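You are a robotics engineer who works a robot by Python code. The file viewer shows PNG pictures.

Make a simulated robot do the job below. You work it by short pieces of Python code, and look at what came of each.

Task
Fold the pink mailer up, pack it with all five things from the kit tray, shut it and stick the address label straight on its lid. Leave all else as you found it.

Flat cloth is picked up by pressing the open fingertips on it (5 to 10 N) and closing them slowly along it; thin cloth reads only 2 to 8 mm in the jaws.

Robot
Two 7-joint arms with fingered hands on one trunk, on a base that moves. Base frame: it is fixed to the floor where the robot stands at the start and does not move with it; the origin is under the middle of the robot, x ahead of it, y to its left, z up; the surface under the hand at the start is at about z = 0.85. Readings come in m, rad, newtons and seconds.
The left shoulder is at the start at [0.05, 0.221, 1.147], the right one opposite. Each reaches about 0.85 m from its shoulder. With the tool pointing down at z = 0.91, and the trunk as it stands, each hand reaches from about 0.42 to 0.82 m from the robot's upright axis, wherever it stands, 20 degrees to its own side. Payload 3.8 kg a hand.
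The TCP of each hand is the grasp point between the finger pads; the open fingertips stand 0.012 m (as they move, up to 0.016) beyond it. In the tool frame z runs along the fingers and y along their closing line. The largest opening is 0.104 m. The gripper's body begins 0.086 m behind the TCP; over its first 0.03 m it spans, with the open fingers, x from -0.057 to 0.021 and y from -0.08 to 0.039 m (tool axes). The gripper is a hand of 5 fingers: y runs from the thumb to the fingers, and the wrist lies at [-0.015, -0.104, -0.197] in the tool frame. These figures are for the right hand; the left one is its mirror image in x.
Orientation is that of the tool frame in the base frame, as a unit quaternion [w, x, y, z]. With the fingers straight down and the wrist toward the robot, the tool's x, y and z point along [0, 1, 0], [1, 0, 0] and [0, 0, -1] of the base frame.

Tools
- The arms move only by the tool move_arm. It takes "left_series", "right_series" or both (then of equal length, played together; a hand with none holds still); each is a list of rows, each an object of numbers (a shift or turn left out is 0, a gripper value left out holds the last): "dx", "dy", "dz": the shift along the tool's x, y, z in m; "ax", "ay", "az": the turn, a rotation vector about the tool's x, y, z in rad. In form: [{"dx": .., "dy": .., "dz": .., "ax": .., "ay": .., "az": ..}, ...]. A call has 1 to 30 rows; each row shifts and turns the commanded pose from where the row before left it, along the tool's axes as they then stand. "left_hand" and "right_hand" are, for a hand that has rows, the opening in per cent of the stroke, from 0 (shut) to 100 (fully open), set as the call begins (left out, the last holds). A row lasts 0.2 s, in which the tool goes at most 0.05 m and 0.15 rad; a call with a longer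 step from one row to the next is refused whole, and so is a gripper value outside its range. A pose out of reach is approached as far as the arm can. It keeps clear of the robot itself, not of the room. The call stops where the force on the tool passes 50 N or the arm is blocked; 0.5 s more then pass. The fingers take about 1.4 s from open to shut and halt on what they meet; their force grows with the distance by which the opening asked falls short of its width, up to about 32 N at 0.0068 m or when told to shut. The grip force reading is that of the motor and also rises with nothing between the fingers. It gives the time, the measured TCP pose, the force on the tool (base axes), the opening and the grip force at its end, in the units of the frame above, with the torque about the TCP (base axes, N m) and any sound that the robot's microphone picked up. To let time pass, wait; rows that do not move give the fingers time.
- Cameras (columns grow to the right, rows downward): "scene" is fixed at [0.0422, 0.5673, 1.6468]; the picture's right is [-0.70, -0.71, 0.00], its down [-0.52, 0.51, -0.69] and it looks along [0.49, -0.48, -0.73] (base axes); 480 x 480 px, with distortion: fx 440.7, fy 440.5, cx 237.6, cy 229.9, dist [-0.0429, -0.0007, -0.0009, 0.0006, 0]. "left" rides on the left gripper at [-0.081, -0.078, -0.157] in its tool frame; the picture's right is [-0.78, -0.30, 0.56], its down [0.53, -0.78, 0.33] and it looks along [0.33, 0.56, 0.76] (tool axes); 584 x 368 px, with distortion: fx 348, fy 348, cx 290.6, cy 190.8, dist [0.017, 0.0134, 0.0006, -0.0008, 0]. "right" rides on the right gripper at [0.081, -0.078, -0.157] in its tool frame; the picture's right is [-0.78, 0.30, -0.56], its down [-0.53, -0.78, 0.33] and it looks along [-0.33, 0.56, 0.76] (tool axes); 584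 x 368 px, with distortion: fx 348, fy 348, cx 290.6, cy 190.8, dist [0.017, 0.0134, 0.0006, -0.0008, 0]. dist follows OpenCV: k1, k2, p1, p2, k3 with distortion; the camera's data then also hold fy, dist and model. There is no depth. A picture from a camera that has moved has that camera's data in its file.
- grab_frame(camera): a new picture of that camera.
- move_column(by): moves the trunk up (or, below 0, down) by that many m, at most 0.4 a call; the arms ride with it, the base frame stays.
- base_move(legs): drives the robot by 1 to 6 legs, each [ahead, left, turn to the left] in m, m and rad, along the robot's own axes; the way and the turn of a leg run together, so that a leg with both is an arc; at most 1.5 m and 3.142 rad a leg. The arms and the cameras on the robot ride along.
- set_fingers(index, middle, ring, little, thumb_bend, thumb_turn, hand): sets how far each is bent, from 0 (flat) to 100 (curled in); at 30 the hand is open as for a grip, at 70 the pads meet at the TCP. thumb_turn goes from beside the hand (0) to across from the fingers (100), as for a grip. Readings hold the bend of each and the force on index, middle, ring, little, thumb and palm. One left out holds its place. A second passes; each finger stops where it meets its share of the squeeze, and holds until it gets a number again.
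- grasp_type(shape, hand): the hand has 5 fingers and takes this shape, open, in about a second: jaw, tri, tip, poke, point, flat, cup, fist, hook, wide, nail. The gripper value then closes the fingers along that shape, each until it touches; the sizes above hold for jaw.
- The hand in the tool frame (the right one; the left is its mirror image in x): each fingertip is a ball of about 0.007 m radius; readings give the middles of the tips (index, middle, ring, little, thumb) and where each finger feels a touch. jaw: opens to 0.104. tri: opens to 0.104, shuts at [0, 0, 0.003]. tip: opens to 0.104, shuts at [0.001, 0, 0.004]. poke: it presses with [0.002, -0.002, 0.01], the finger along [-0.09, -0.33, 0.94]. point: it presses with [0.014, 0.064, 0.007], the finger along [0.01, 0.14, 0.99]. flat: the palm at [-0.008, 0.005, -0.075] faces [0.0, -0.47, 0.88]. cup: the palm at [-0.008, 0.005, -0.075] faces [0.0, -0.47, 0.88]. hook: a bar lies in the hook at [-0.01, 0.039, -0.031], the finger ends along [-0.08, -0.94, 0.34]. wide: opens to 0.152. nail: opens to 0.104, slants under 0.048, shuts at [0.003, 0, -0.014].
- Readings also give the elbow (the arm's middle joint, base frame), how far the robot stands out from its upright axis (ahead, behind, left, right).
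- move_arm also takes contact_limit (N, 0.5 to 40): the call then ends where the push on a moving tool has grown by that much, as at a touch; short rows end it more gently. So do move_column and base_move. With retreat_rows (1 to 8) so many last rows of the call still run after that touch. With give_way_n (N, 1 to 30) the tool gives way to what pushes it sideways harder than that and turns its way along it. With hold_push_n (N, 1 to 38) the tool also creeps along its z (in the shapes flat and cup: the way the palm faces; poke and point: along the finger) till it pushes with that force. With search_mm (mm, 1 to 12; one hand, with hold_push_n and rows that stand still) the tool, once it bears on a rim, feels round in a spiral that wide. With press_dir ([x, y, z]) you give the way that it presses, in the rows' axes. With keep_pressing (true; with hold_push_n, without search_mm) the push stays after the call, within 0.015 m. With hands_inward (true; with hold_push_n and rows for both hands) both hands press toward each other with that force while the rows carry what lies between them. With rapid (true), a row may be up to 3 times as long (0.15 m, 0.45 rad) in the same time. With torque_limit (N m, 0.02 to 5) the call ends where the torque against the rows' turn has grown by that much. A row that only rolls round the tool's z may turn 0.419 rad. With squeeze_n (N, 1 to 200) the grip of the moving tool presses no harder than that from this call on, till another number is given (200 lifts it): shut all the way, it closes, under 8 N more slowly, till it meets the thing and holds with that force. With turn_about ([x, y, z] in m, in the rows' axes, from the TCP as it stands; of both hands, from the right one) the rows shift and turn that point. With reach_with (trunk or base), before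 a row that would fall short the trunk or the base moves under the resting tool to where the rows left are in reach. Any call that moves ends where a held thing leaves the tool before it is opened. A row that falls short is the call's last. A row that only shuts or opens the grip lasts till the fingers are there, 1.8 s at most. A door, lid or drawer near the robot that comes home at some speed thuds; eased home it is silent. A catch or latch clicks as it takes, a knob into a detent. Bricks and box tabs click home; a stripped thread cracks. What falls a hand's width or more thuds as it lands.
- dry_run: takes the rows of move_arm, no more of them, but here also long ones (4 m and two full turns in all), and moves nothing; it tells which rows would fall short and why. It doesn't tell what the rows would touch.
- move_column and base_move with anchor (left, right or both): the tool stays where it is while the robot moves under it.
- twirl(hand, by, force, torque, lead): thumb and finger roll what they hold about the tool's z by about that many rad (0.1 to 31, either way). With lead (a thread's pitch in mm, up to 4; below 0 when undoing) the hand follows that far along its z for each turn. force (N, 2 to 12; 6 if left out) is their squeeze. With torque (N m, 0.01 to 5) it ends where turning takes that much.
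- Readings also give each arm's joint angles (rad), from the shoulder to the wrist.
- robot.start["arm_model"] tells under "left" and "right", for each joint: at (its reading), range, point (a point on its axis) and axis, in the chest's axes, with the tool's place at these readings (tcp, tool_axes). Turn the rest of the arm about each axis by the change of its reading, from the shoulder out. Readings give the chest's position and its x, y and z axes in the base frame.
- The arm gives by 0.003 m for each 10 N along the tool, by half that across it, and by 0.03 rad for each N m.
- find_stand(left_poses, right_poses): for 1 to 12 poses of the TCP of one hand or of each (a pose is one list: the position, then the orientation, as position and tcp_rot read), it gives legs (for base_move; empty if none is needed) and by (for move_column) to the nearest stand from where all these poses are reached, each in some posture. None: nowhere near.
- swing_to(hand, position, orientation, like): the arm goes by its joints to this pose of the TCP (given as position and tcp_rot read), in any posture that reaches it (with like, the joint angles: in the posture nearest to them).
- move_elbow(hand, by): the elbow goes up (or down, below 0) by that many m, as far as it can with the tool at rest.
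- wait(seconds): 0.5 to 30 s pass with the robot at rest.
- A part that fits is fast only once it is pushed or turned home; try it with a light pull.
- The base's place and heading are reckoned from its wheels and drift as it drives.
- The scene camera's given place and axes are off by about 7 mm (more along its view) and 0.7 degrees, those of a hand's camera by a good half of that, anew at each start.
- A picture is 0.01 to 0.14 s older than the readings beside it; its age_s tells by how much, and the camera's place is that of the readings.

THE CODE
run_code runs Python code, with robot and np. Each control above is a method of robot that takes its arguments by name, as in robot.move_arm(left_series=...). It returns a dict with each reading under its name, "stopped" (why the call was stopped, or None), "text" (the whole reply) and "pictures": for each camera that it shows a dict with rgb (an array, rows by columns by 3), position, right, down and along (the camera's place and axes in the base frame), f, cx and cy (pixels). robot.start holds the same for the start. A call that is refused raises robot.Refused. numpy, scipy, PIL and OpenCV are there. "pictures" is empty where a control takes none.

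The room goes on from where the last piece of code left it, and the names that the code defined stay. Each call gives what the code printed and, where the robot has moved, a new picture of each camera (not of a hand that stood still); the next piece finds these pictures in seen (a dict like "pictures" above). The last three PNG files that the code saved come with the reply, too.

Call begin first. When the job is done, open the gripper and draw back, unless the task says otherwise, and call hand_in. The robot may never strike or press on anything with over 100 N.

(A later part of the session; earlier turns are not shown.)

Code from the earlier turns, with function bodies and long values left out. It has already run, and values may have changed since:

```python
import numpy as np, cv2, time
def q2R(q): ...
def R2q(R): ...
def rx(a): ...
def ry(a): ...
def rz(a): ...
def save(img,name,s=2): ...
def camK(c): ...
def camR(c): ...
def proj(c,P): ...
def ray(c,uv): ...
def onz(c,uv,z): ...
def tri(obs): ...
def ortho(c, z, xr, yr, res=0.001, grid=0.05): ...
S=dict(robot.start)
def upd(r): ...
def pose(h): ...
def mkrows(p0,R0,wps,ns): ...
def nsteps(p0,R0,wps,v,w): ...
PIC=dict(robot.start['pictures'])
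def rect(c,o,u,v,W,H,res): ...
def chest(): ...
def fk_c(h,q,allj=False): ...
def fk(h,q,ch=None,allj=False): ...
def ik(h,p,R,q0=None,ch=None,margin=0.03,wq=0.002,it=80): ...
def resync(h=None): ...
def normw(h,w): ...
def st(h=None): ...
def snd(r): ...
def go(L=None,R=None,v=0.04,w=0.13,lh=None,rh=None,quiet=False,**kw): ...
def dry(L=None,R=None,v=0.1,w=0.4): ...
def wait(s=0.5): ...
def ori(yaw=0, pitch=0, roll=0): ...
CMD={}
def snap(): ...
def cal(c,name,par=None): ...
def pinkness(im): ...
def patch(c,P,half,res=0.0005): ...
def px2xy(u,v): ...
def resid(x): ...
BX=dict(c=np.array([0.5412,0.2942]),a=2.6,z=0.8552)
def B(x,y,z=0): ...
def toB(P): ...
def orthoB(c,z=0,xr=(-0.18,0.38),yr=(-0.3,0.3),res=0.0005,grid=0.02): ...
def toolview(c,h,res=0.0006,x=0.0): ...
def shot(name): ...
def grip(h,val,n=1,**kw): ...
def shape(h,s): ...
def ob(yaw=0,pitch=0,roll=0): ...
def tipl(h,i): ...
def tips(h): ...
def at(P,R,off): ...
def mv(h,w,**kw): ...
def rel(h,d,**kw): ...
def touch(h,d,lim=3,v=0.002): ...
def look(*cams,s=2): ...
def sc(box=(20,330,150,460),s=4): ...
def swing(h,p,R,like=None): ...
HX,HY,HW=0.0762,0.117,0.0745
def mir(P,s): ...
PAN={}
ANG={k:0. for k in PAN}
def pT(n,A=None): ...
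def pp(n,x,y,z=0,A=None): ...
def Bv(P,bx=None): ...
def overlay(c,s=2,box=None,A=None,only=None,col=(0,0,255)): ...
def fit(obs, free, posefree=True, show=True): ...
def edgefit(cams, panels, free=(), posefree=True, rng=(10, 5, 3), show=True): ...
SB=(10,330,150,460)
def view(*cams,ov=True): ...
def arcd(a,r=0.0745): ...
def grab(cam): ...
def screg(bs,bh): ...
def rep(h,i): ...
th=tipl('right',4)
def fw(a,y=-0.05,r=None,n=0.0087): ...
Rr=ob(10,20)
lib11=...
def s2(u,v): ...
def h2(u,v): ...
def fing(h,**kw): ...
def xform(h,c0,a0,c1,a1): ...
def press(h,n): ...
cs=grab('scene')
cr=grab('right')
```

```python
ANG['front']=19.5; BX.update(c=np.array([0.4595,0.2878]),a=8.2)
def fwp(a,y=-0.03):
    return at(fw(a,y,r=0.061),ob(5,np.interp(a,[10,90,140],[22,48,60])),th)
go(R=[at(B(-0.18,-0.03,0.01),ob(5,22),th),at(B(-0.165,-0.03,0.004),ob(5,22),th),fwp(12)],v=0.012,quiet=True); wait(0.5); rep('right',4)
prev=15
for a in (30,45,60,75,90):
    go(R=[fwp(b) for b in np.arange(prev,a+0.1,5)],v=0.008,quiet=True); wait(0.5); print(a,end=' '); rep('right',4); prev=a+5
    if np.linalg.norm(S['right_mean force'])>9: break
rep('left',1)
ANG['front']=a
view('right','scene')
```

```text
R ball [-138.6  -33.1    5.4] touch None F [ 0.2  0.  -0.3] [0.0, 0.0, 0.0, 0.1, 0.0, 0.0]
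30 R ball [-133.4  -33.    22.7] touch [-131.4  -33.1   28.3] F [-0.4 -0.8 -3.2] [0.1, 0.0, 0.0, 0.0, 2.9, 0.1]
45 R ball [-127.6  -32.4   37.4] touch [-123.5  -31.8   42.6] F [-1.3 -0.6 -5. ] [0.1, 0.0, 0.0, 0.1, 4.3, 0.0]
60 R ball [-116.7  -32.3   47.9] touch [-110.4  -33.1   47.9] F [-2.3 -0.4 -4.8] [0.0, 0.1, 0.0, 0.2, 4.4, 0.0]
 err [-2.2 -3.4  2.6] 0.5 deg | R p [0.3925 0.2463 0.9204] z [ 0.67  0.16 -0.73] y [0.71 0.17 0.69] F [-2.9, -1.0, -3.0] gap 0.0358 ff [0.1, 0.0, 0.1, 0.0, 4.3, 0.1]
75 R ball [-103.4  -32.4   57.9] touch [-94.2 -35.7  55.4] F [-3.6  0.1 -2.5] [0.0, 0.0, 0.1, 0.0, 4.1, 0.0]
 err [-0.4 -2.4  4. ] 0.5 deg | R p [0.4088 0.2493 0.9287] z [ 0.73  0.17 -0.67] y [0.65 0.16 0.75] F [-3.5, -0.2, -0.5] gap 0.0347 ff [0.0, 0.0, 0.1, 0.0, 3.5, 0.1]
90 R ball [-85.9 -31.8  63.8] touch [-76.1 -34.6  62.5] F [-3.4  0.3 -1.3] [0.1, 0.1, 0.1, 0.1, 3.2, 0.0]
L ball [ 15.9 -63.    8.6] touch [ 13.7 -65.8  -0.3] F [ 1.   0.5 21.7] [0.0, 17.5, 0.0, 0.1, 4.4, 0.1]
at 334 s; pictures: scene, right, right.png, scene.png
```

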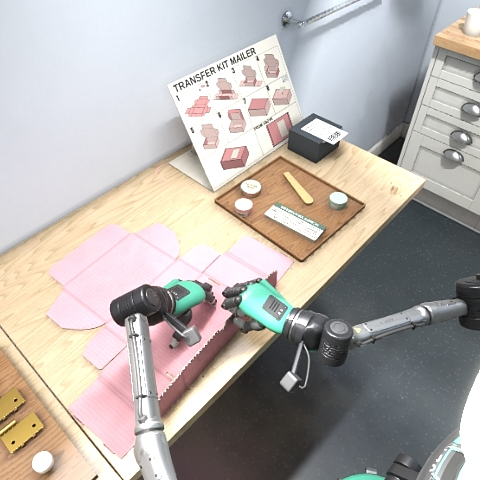

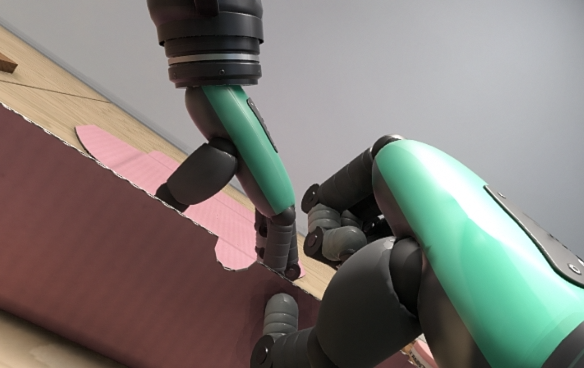

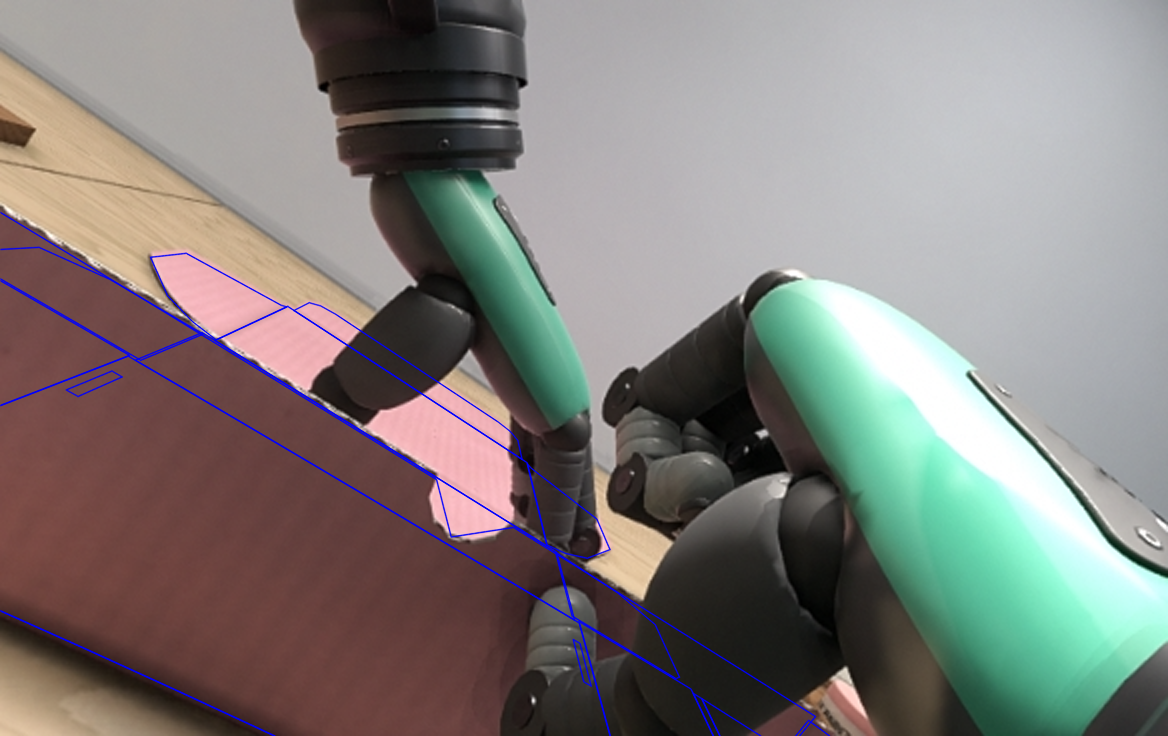

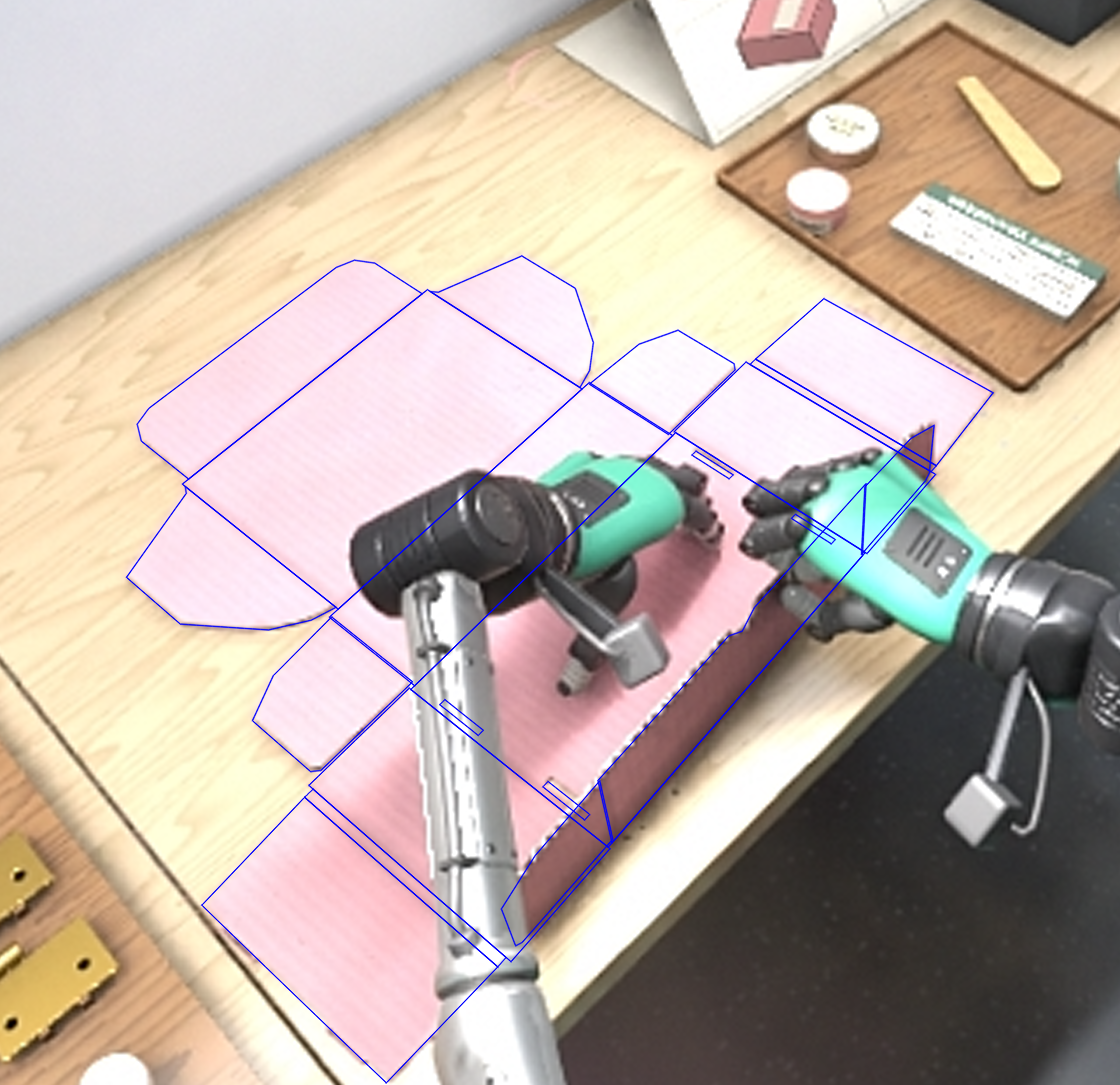

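```python
prev=85
for a in (80,70,60,50):
    go(R=[fwp(b) for b in np.arange(prev,a-0.1,-5)],v=0.008,quiet=True); wait(0.5); print(a,end=' '); rep('right',4); prev=a-5
    if S['right_finger forces'][4]<0.25: break
ANG['front']=65
view('right','scene')
```

```text
err [-2.1 -2.4  3.2] 0.3 deg | R p [0.3973 0.2479 0.9237] z [ 0.69  0.16 -0.71] y [0.69 0.17 0.7 ] F [-1.4, 0.3, 0.3] gap 0.0339 ff [0.0, 0.1, 0.0, 0.1, 1.9, 0.0]
80 R ball [-98.2 -32.2  62.3] touch [-88.9 -34.8  59.7] F [-1.7  0.6 -0. ] [0.0, 0.0, 0.0, 0.0, 2.0, 0.0]
 err [ 0.3 -3.8  2.5] 0.2 deg | R p [0.3904 0.2452 0.9171] z [ 0.64  0.15 -0.75] y [0.73 0.17 0.66] F [-2.2, -0.9, 0.0] gap 0.0342 ff [0.0, 0.0, 0.0, 0.0, 1.8, 0.1]
70 R ball [-105.7  -34.7   56.5] touch [-96.3 -35.8  54.1] F [-2.3  0.1 -0. ] [0.1, 0.1, 0.1, 0.0, 1.8, 0.0]
 err [ 1.5 -2.6  3. ] 0.4 deg | R p [0.3831 0.2452 0.9099] z [ 0.6   0.14 -0.79] y [0.76 0.18 0.62] F [-0.4, 0.0, -0.6] gap 0.0338 ff [0.1, 0.0, 0.0, 0.0, 0.3, 0.1]
60 R ball [-113.5  -33.5   51.1] touch [-105.4  -33.7   51.8] F [-0.2 -0.1 -0.1] [0.0, 0.0, 0.0, 0.0, 0.6, 0.0]
 err [-0.6 -3.6  2.1] 0.2 deg | R p [0.3735 0.2432 0.8999] z [ 0.56  0.13 -0.82] y [0.8  0.19 0.57] F [0.5, 0.3, -0.1] gap 0.0338 ff [0.0, 0.1, 0.0, 0.2, 0.1, 0.0]
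50 R ball [-123.5  -34.1   43.1] touch None F [-0.1  0.1  0.1] [0.0, 0.0, 0.1, 0.0, 0.1, 0.0]
at 340 s; pictures: scene, right, right.png, scene.png
```

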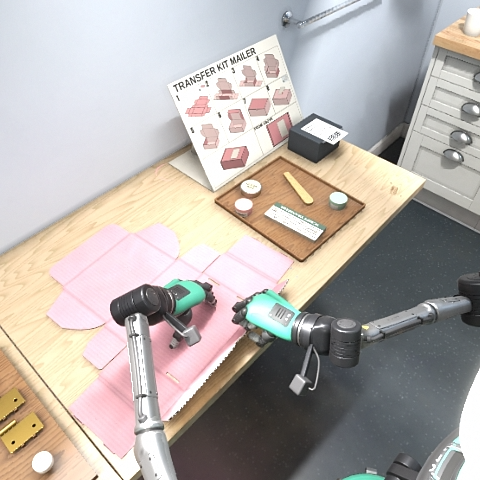

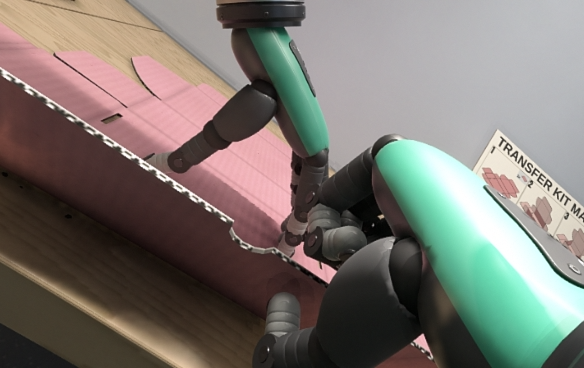

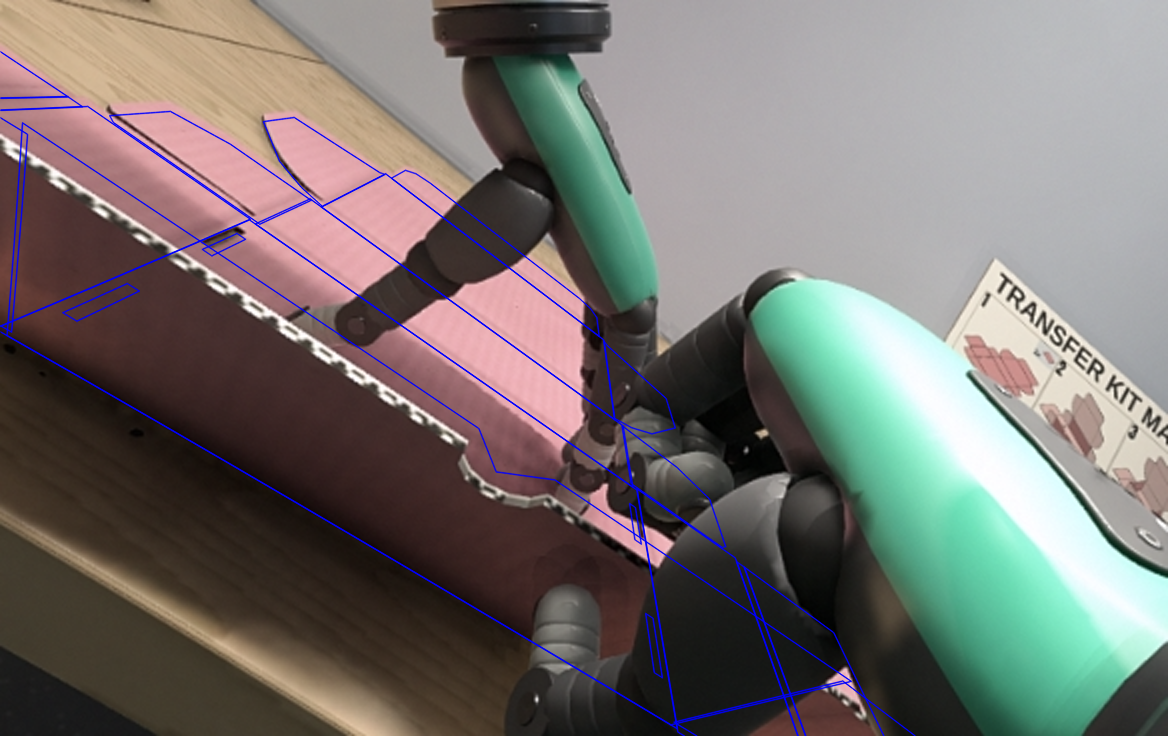

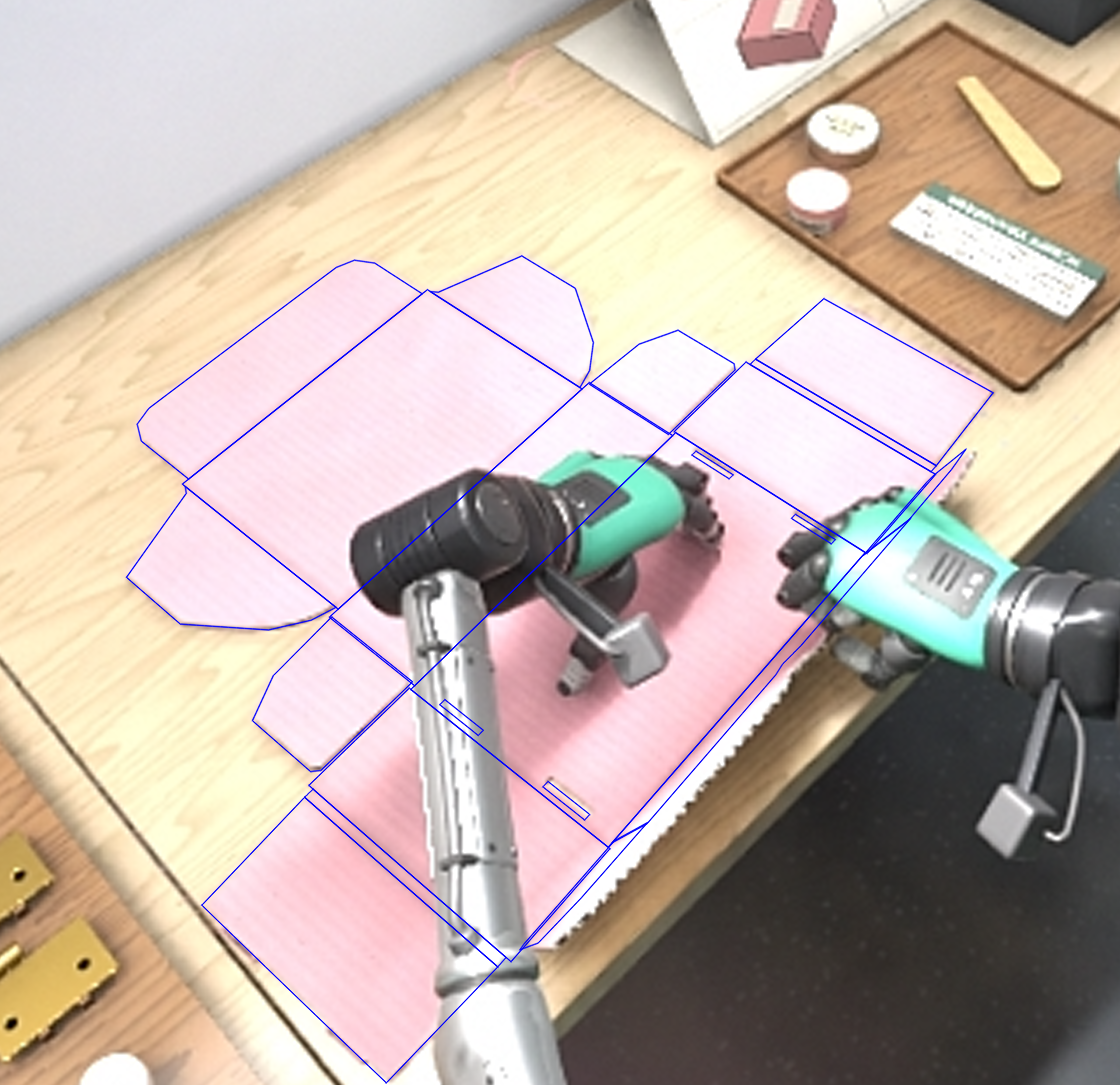

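```python
def fwp(a,y=-0.075):
    return at(fw(a,y,r=0.059,n=0.010),ob(5,np.interp(a,[10,90,140],[22,42,42])),th)
go(R=fwp(50),v=0.015,quiet=True)
prev=55
for a in (90,105,115,124):
    go(R=[fwp(b) for b in np.linspace(prev,a,max(2,int((a-prev)/5)))],v=0.008,quiet=True); wait(0.5); print(a,end=' '); rep('right',4); prev=a+3
    if np.linalg.norm(S['right_mean force'])>9: break
ANG['front']=a; c124=grab('scene'); save(overlay(c124,3.5,SB),'a.png',1)
go(R=[fwp(b) for b in np.linspace(a,75,9)],v=0.008,quiet=True); wait(1); rep('right',4)
ANG['front']=90
view('right','scene')
```

```text
err [-0.5 -2.9  3.5] 0.3 deg | R p [0.3805 0.1994 0.8973] z [ 0.52  0.12 -0.85] y [0.82 0.19 0.53] F [-0.4, 0.1, 0.5] gap 0.0338 ff [0.1, 0.1, 0.1, 0.0, 0.0, 0.0]
 err [-1.4 -3.7  2.3] 0.5 deg | R p [0.4139 0.2035 0.9218] z [ 0.65  0.14 -0.74] y [0.72 0.17 0.67] F [-3.0, -0.4, -0.6] gap 0.0349 ff [0.0, 0.1, 0.1, 0.0, 3.1, 0.1]
90 R ball [-88.  -78.   60.2] touch [-78.9 -80.5  59.2] F [-2.9  0.5 -1. ] [0.0, 0.0, 0.0, 0.1, 3.0, 0.1]
105 R ball [-72.9 -76.3  62.5] touch [-63.1 -79.5  59.7] F [-3.5 -0.2 -0.9] [0.0, 0.0, 0.0, 0.0, 3.0, 0.0]
 err [-1.  -3.4  2.5] 0.5 deg | R p [0.4399 0.2075 0.9207] z [ 0.65  0.15 -0.74] y [0.72 0.18 0.67] F [-3.4, -0.9, -0.8] gap 0.0341 ff [0.0, 0.0, 0.0, 0.0, 4.9, 0.1]
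115 R ball [-62.7 -77.7  60.4] touch [-53.  -81.1  56.9] F [-4.2 -0.3 -0.6] [0.0, 0.0, 0.0, 0.1, 4.7, 0.0]
 err [-1.2 -2.7  4.9] 0.5 deg | R p [0.4485 0.2094 0.9199] z [ 0.65  0.15 -0.74] y [0.72 0.17 0.67] F [-3.3, -0.5, 1.3] gap 0.034 ff [0.0, 0.0, 0.0, 0.1, 3.5, 0.0]
124 R ball [-53.7 -77.2  59.6] touch [-43.5 -80.   57.1] F [-3.6  0.2  0.8] [0.0, 0.1, 0.0, 0.1, 3.4, 0.0]
R ball [-101.7  -77.9   57.6] touch None F [-0.4  0.1  0.1] [0.0, 0.0, 0.1, 0.1, 0.0, 0.1]
at 350 s; pictures: scene, right, a.png, right.png, scene.png
```

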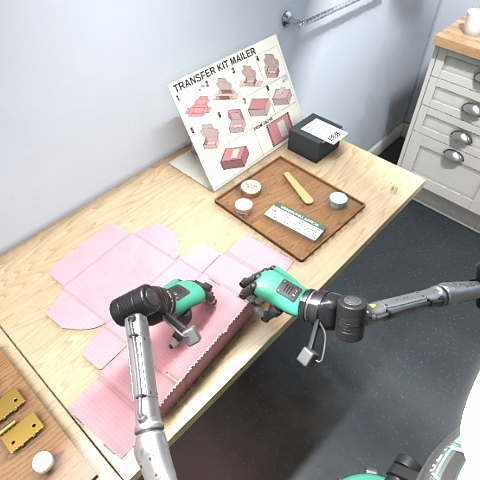

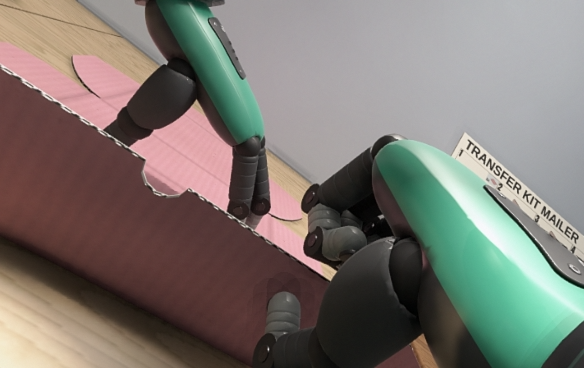

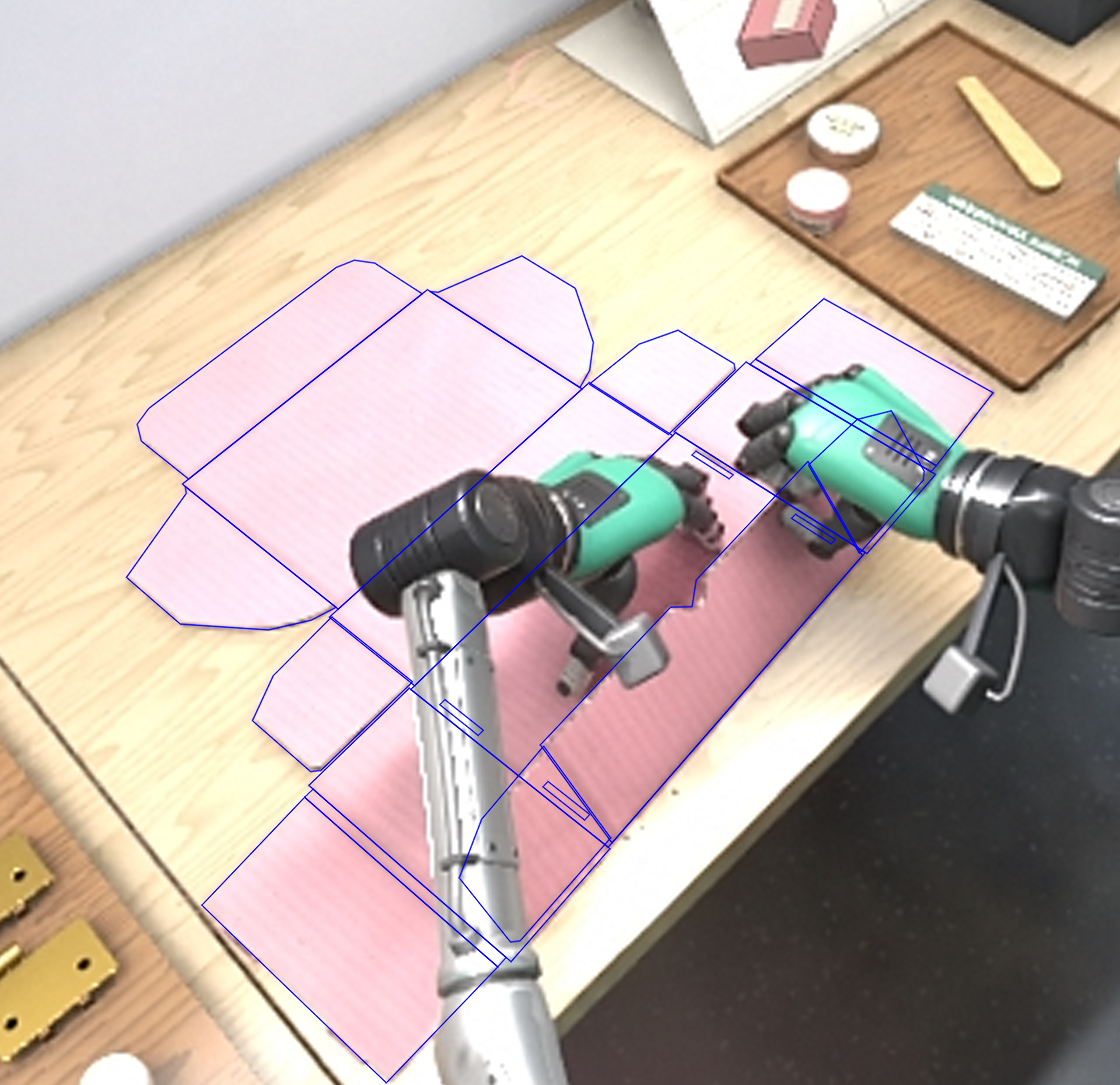

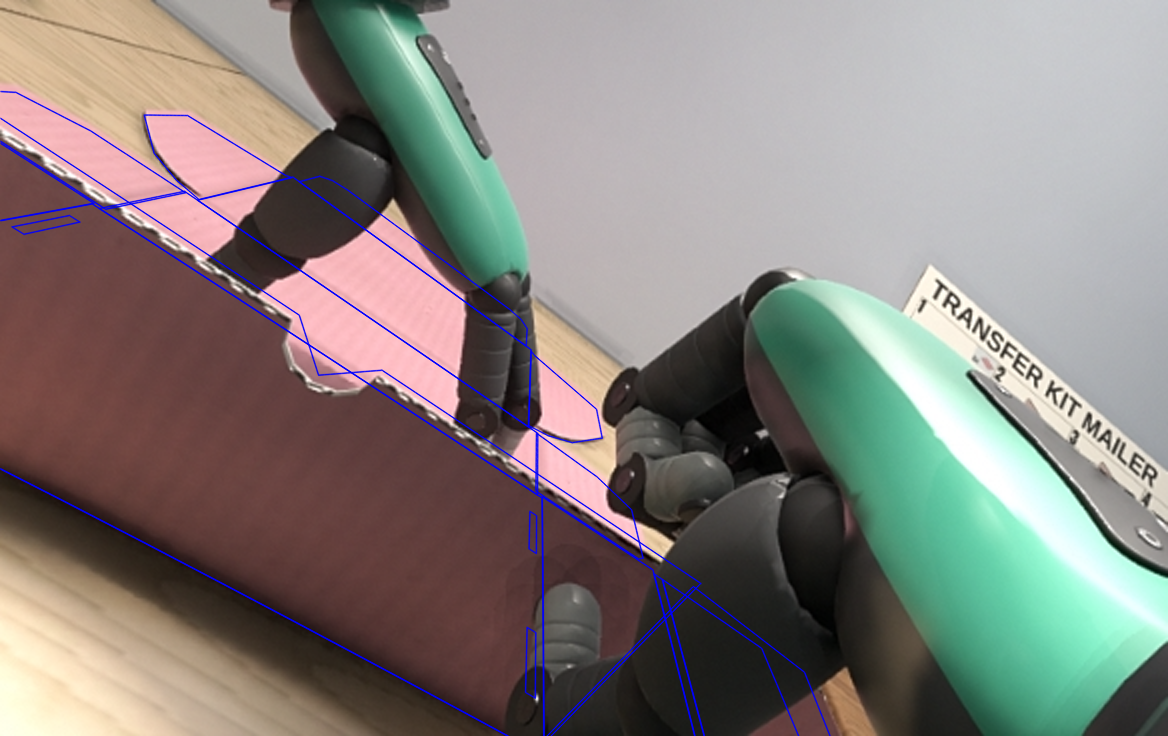

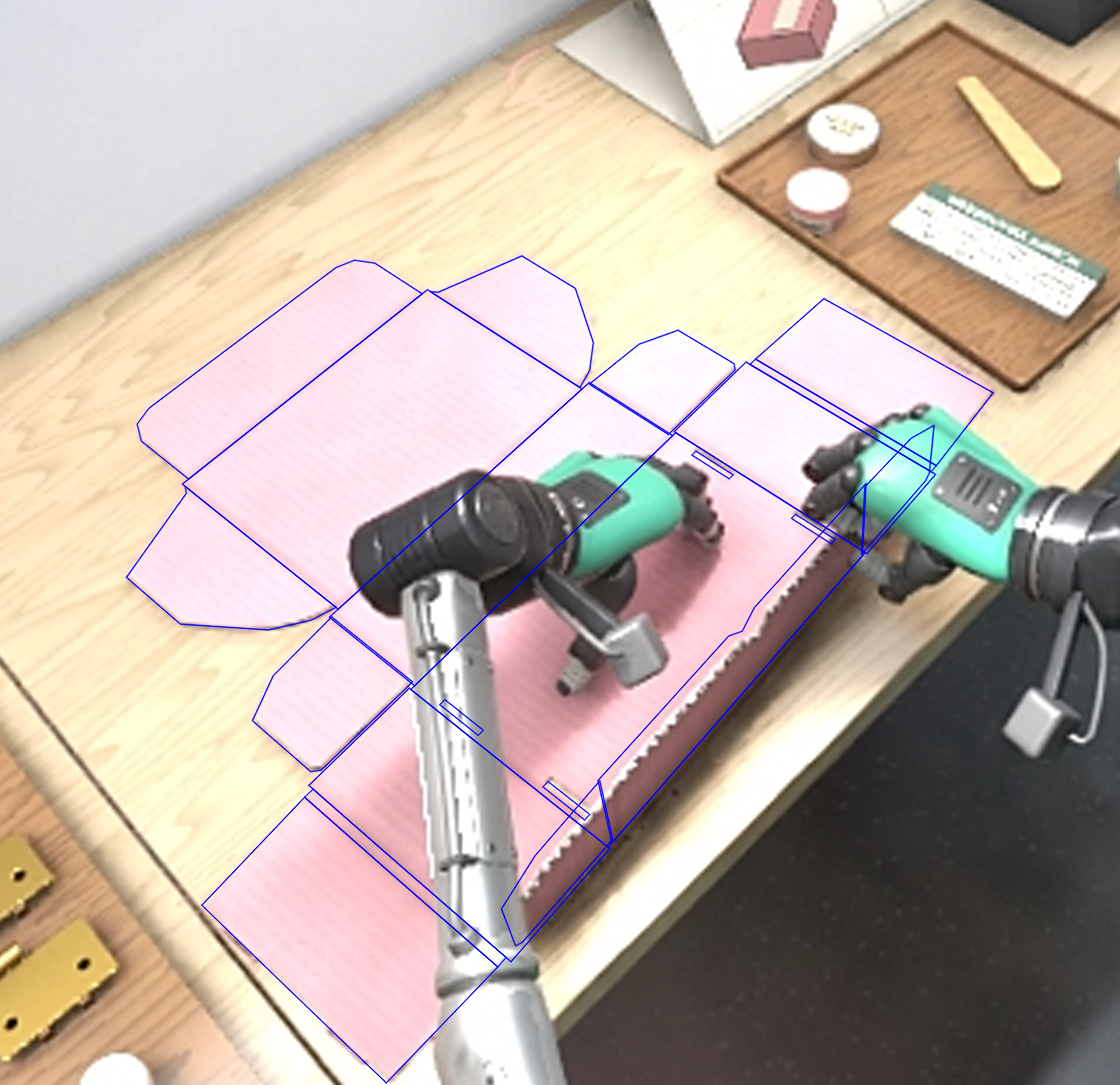

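```python
prev=80
for a in (120,130,138):
    go(R=[fwp(b) for b in np.linspace(prev,a,max(2,int((a-prev)/5)))],v=0.008,quiet=True); wait(0.5); print(a,end=' '); rep('right',4); prev=a+3
    if np.linalg.norm(S['right_mean force'])>9: break
rep('left',1)
ANG['front']=a; c124=grab('scene'); save(overlay(c124,3.5,SB),'a.png',1)
go(R=[fwp(b) for b in np.linspace(a,75,9)],v=0.008,quiet=True); wait(3); rep('right',4)
ANG['front']=90
view('scene')
```

```text
err [ 1.2 -4.2  4.2] 0.4 deg | R p [0.4471 0.2074 0.9208] z [ 0.65  0.15 -0.74] y [0.72 0.17 0.67] F [-3.8, -1.1, -0.1] gap 0.0346 ff [0.0, 0.1, 0.0, 0.1, 2.9, 0.0]
120 R ball [-55.1 -78.   60.2] touch [-44.5 -82.2  58.9] F [-3.  -0.4  0.1] [0.1, 0.0, 0.0, 0.0, 2.6, 0.0]
 err [-0.4 -3.3  3.6] 0.3 deg | R p [0.4548 0.2096 0.9157] z [ 0.65  0.15 -0.74] y [0.72 0.17 0.67] F [-3.2, -0.6, 0.6] gap 0.0339 ff [0.0, 0.0, 0.1, 0.1, 2.8, 0.0]
130 R ball [-47.7 -78.   55.7] touch [-36.8 -80.7  53.3] F [-3.  -0.5  0.6] [0.0, 0.1, 0.0, 0.0, 3.1, 0.1]
 err [-1.6 -3.3  5.8] 0.4 deg | R p [0.4604 0.2106 0.9132] z [ 0.65  0.15 -0.74] y [0.72 0.17 0.67] F [-3.4, 0.0, 1.5] gap 0.0341 ff [0.0, 0.0, 0.0, 0.0, 3.3, 0.1]
138 R ball [-41.6 -77.   52. ] touch [-30.8 -80.1  50.9] F [-3.4  0.1  1. ] [0.0, 0.0, 0.0, 0.1, 3.8, 0.0]
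L ball [ 16.6 -62.1   7.7] touch [ 13.6 -65.2   0.7] F [ 1.  -0.6 21.3] [0.0, 17.4, 0.1, 0.0, 3.9, 0.0]
 err [-0.8 -2.3  3.8] 0.6 deg | R p [0.4002 0.2029 0.9167] z [ 0.61  0.13 -0.78] y [0.76 0.18 0.62] F [0.2, -0.3, 0.1] gap 0.034 ff [0.0, 0.0, 0.0, 0.0, 0.0, 0.1]
R ball [-101.4  -78.    58. ] touch None F [-0.1  0.1 -0. ] [0.0, 0.1, 0.0, 0.0, 0.1, 0.1]
at 362 s; pictures: scene, a.png, scene.png
```

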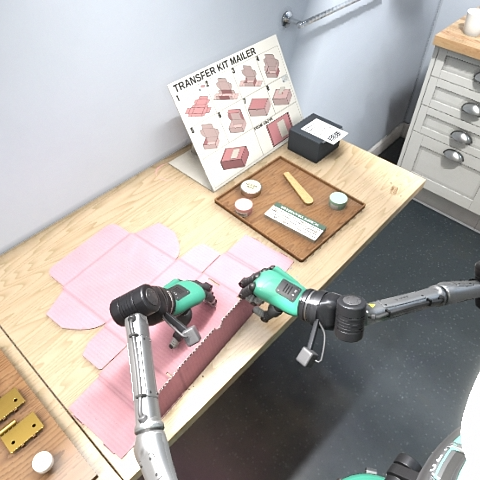

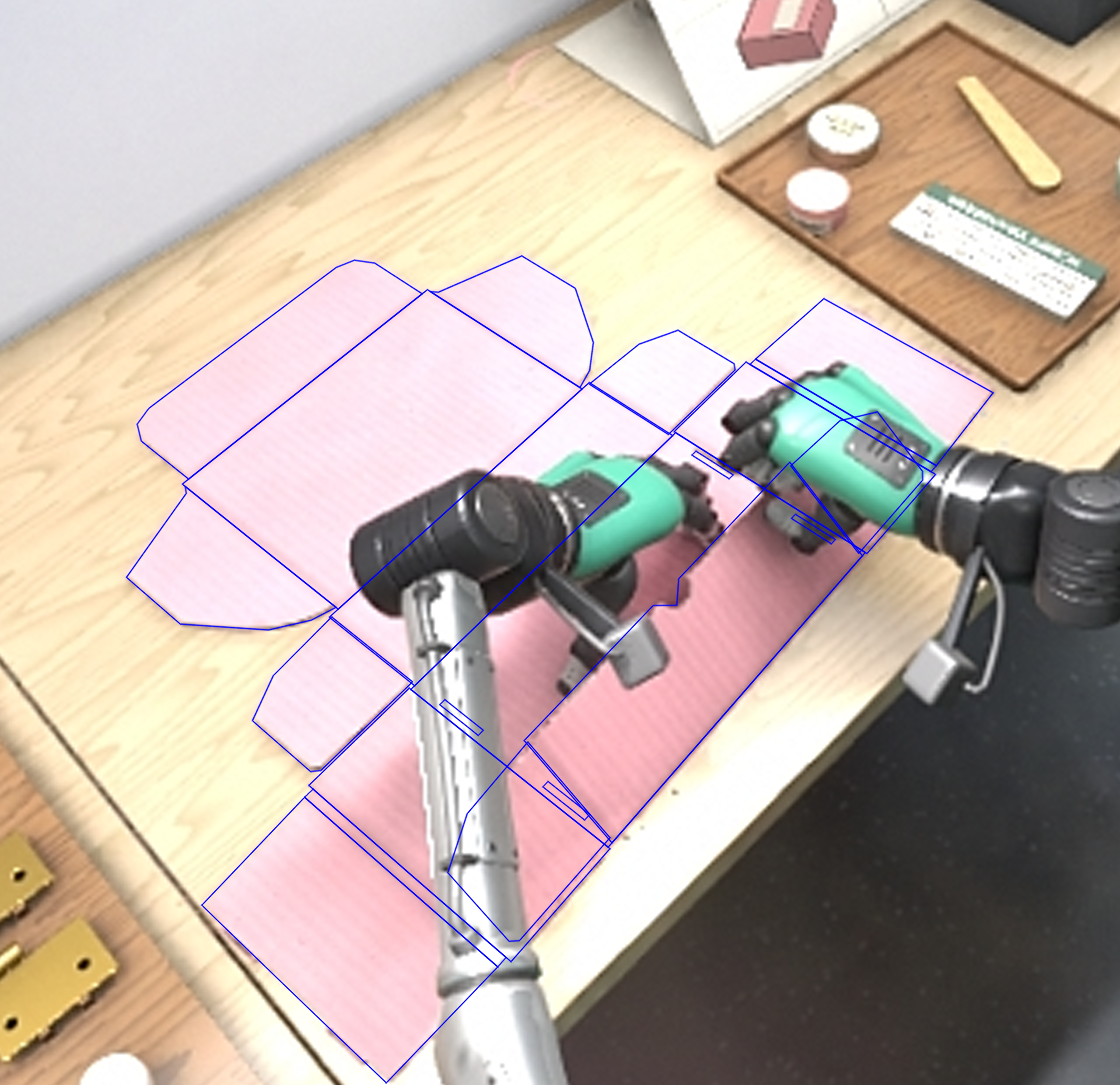

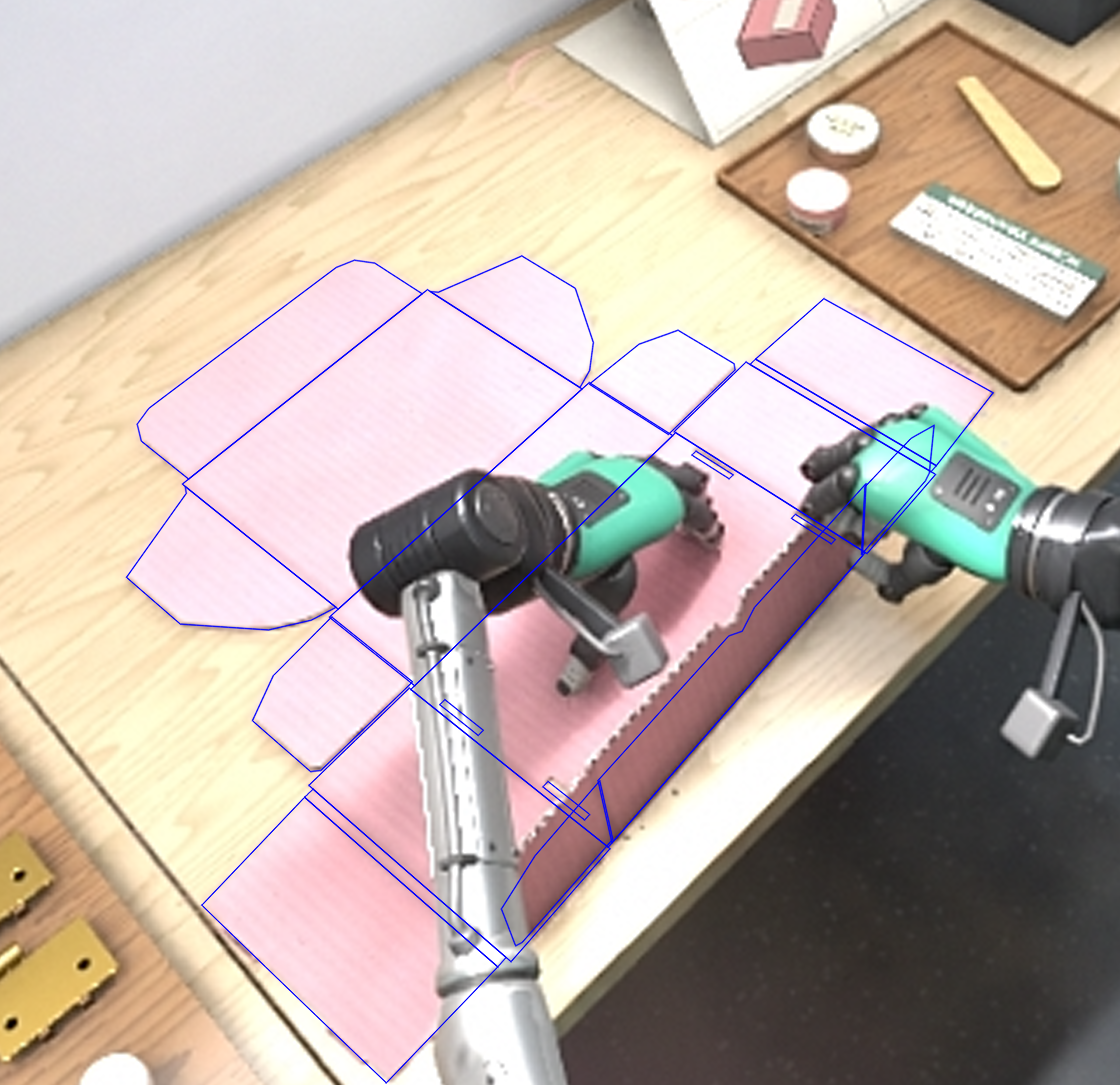

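```python
ANG['front']=98
go(R=at(B(-0.13,-0.10,0.13),ob(20,15),th),quiet=True)
rel('left',[0,0,0.05],quiet=True); resync('left')
go(L=(B(0.0,0.14,0.14),ob(-60,0)),quiet=True)
lib12=r'''
def chest_at(dx=0,dy=0):
    cp,cR=chest(); return cp+np.array([dx,dy,0]),cR
def reach(h,wps,ch=None,q0=None,verbose=False):
    q=np.array([1.1,0.7,-0.6,1.7,1.0,-1.5,0.3]) if q0 is None else np.array(q0); out=[]
    for p,R in wps:
        q,e,ea=ik(h,p,R,q,ch,margin=0.08); out.append('ok' if e<0.002 and ea<1 else '%.0fmm/%.0f'%(e*1000,ea))
        if verbose: print(q.round(2),out[-1])
    return out
'''
open('lib12.py','w').write(lib12); exec(lib12)
def tiltpt(P,phi):  # box point on the base side, turned up about the back crease
    c=np.array([HX,0,0]); return c+ry(phi)@(np.array(P)-c)
G0=pp('front',-HX-0.060,-0.05,-0.0008)
wr=[(B(*tiltpt(G0,f)),ob(0,np.interp(f,[0,50],[8,-25]))) for f in (0,15,30,45,50)]
wl=[(B(0.10,0.12,0.01),ob(-70,0))]
print(G0,tiltpt(G0,50))
for dx in (0,0.04,0.08,0.12): print(dx,reach('right',wr,chest_at(dx)),reach('left',wl,chest_at(dx)))
```

```text
err [  2.   -1.2 -12.3] 2.0 deg | L p [0.4638 0.2867 0.8975] z [ 0.01 -0.02 -1.  ] y [ 0.18 -0.98  0.02] F [0.2, -0.5, -0.1] gap 0.0966 ff [0.1, 0.1, 0.0, 0.0, 0.0, 0.0]
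 err [ 1.4  1.9 -4.4] 0.3 deg | L p [0.4409 0.4283 0.9881] z [-0. -0. -1.] y [ 0.62 -0.78  0.  ] F [-0.5, 0.9, -0.6] gap 0.0971 ff [0.1, 0.1, 0.0, 0.0, 0.0, 0.0]
[-0.0686 -0.05    0.0595] [ 0.0287 -0.05    0.1492]
0 ['ok', 'ok', 'ok', 'ok', 'ok'] ['ok']
0.04 ['ok', 'ok', 'ok', 'ok', 'ok'] ['ok']
0.08 ['ok', 'ok', 'ok', 'ok', 'ok'] ['ok']
0.12 ['ok', 'ok', 'ok', 'ok', 'ok'] ['ok']
at 366 s; pictures: scene, right, left
```

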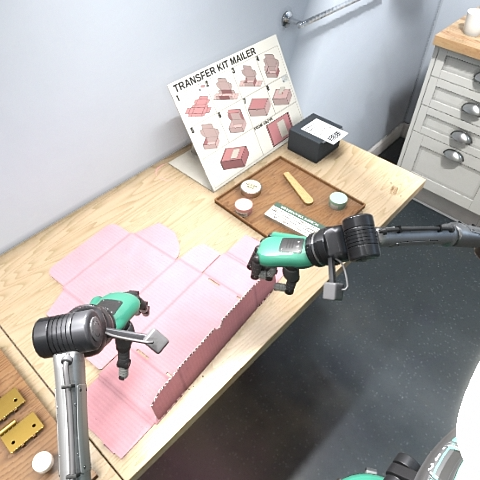

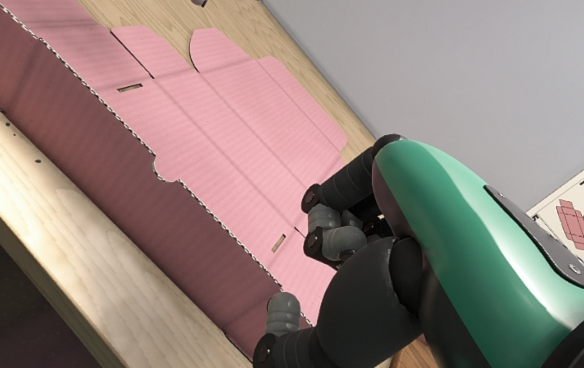

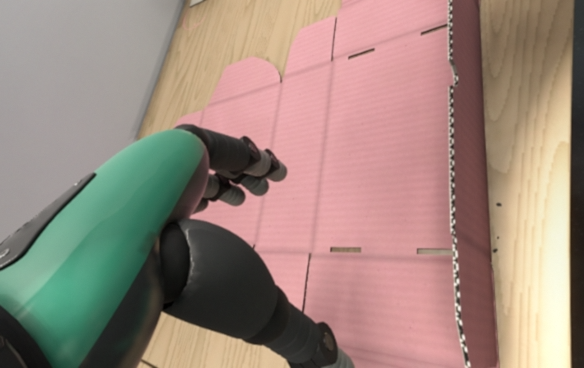

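```python
tipF=np.array([0.011,0.092,-0.018])
def bwpt(a,r=0.082,n=0.009,y=-0.095):
    a=np.radians(a); return B(HX+r*np.cos(a)+n*np.sin(a),y,r*np.sin(a)-n*np.cos(a))
wr=[at(bwpt(a),ob(yw,12),tipF) for a,yw in ((30,80),(60,85),(90,92),(130,92))]
wl=[(B(-0.03,0.10,0.01),ob(-90,0))]
for dx in (0.06,0.1,0.14,0.18,0.22): print(dx,reach('right',wr,chest_at(dx)),reach('left',wl,chest_at(dx)))
r=upd(robot.base_move(legs=[[0.10,0,0]])); print(r['stopped'],S['robot x, y, heading']); resync()
shape('right','jaw'); grip('right',35)
go(L=(B(0.0,0.17,0.14),ob(-45,0)),R=(B(-0.07,-0.12,0.14),ob(20,5))); wait(0.5)
view('left','right')
```

```text
0.06 ['46mm/3', '36mm/3', '25mm/2', 'ok'] ['ok']
0.1 ['16mm/1', '3mm/1', '4mm/1', '27mm/8'] ['ok']
0.14 ['ok', 'ok', 'ok', 'ok'] ['ok']
0.18 ['ok', 'ok', 'ok', 'ok'] ['ok']
0.22 ['ok', 'ok', 'ok', 'ok'] ['ok']
None [-0.0384, 0.2753, 0.036]
 err [-1.2  1.1  0.6] 0.0 deg | L p [0.4341 0.4572 0.9931] z [ 0.  0. -1.] y [ 0.8 -0.6  0. ] F [-0.4, -0.6, 0.0] gap 0.0971 ff [0.0, 0.0, 0.0, 0.0, 0.0, 0.1]
 err [-2.5 -0.4  1.8] 0.3 deg | R p [0.4048 0.1586 0.9943] z [ 0.08  0.04 -1.  ] y [0.88 0.47 0.09] F [0.1, 0.4, -1.1] gap 0.0383 ff [0.0, 0.0, 0.0, 0.1, 0.0, 0.1]
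at 377 s; pictures: scene, right, left, left.png, right.png
```

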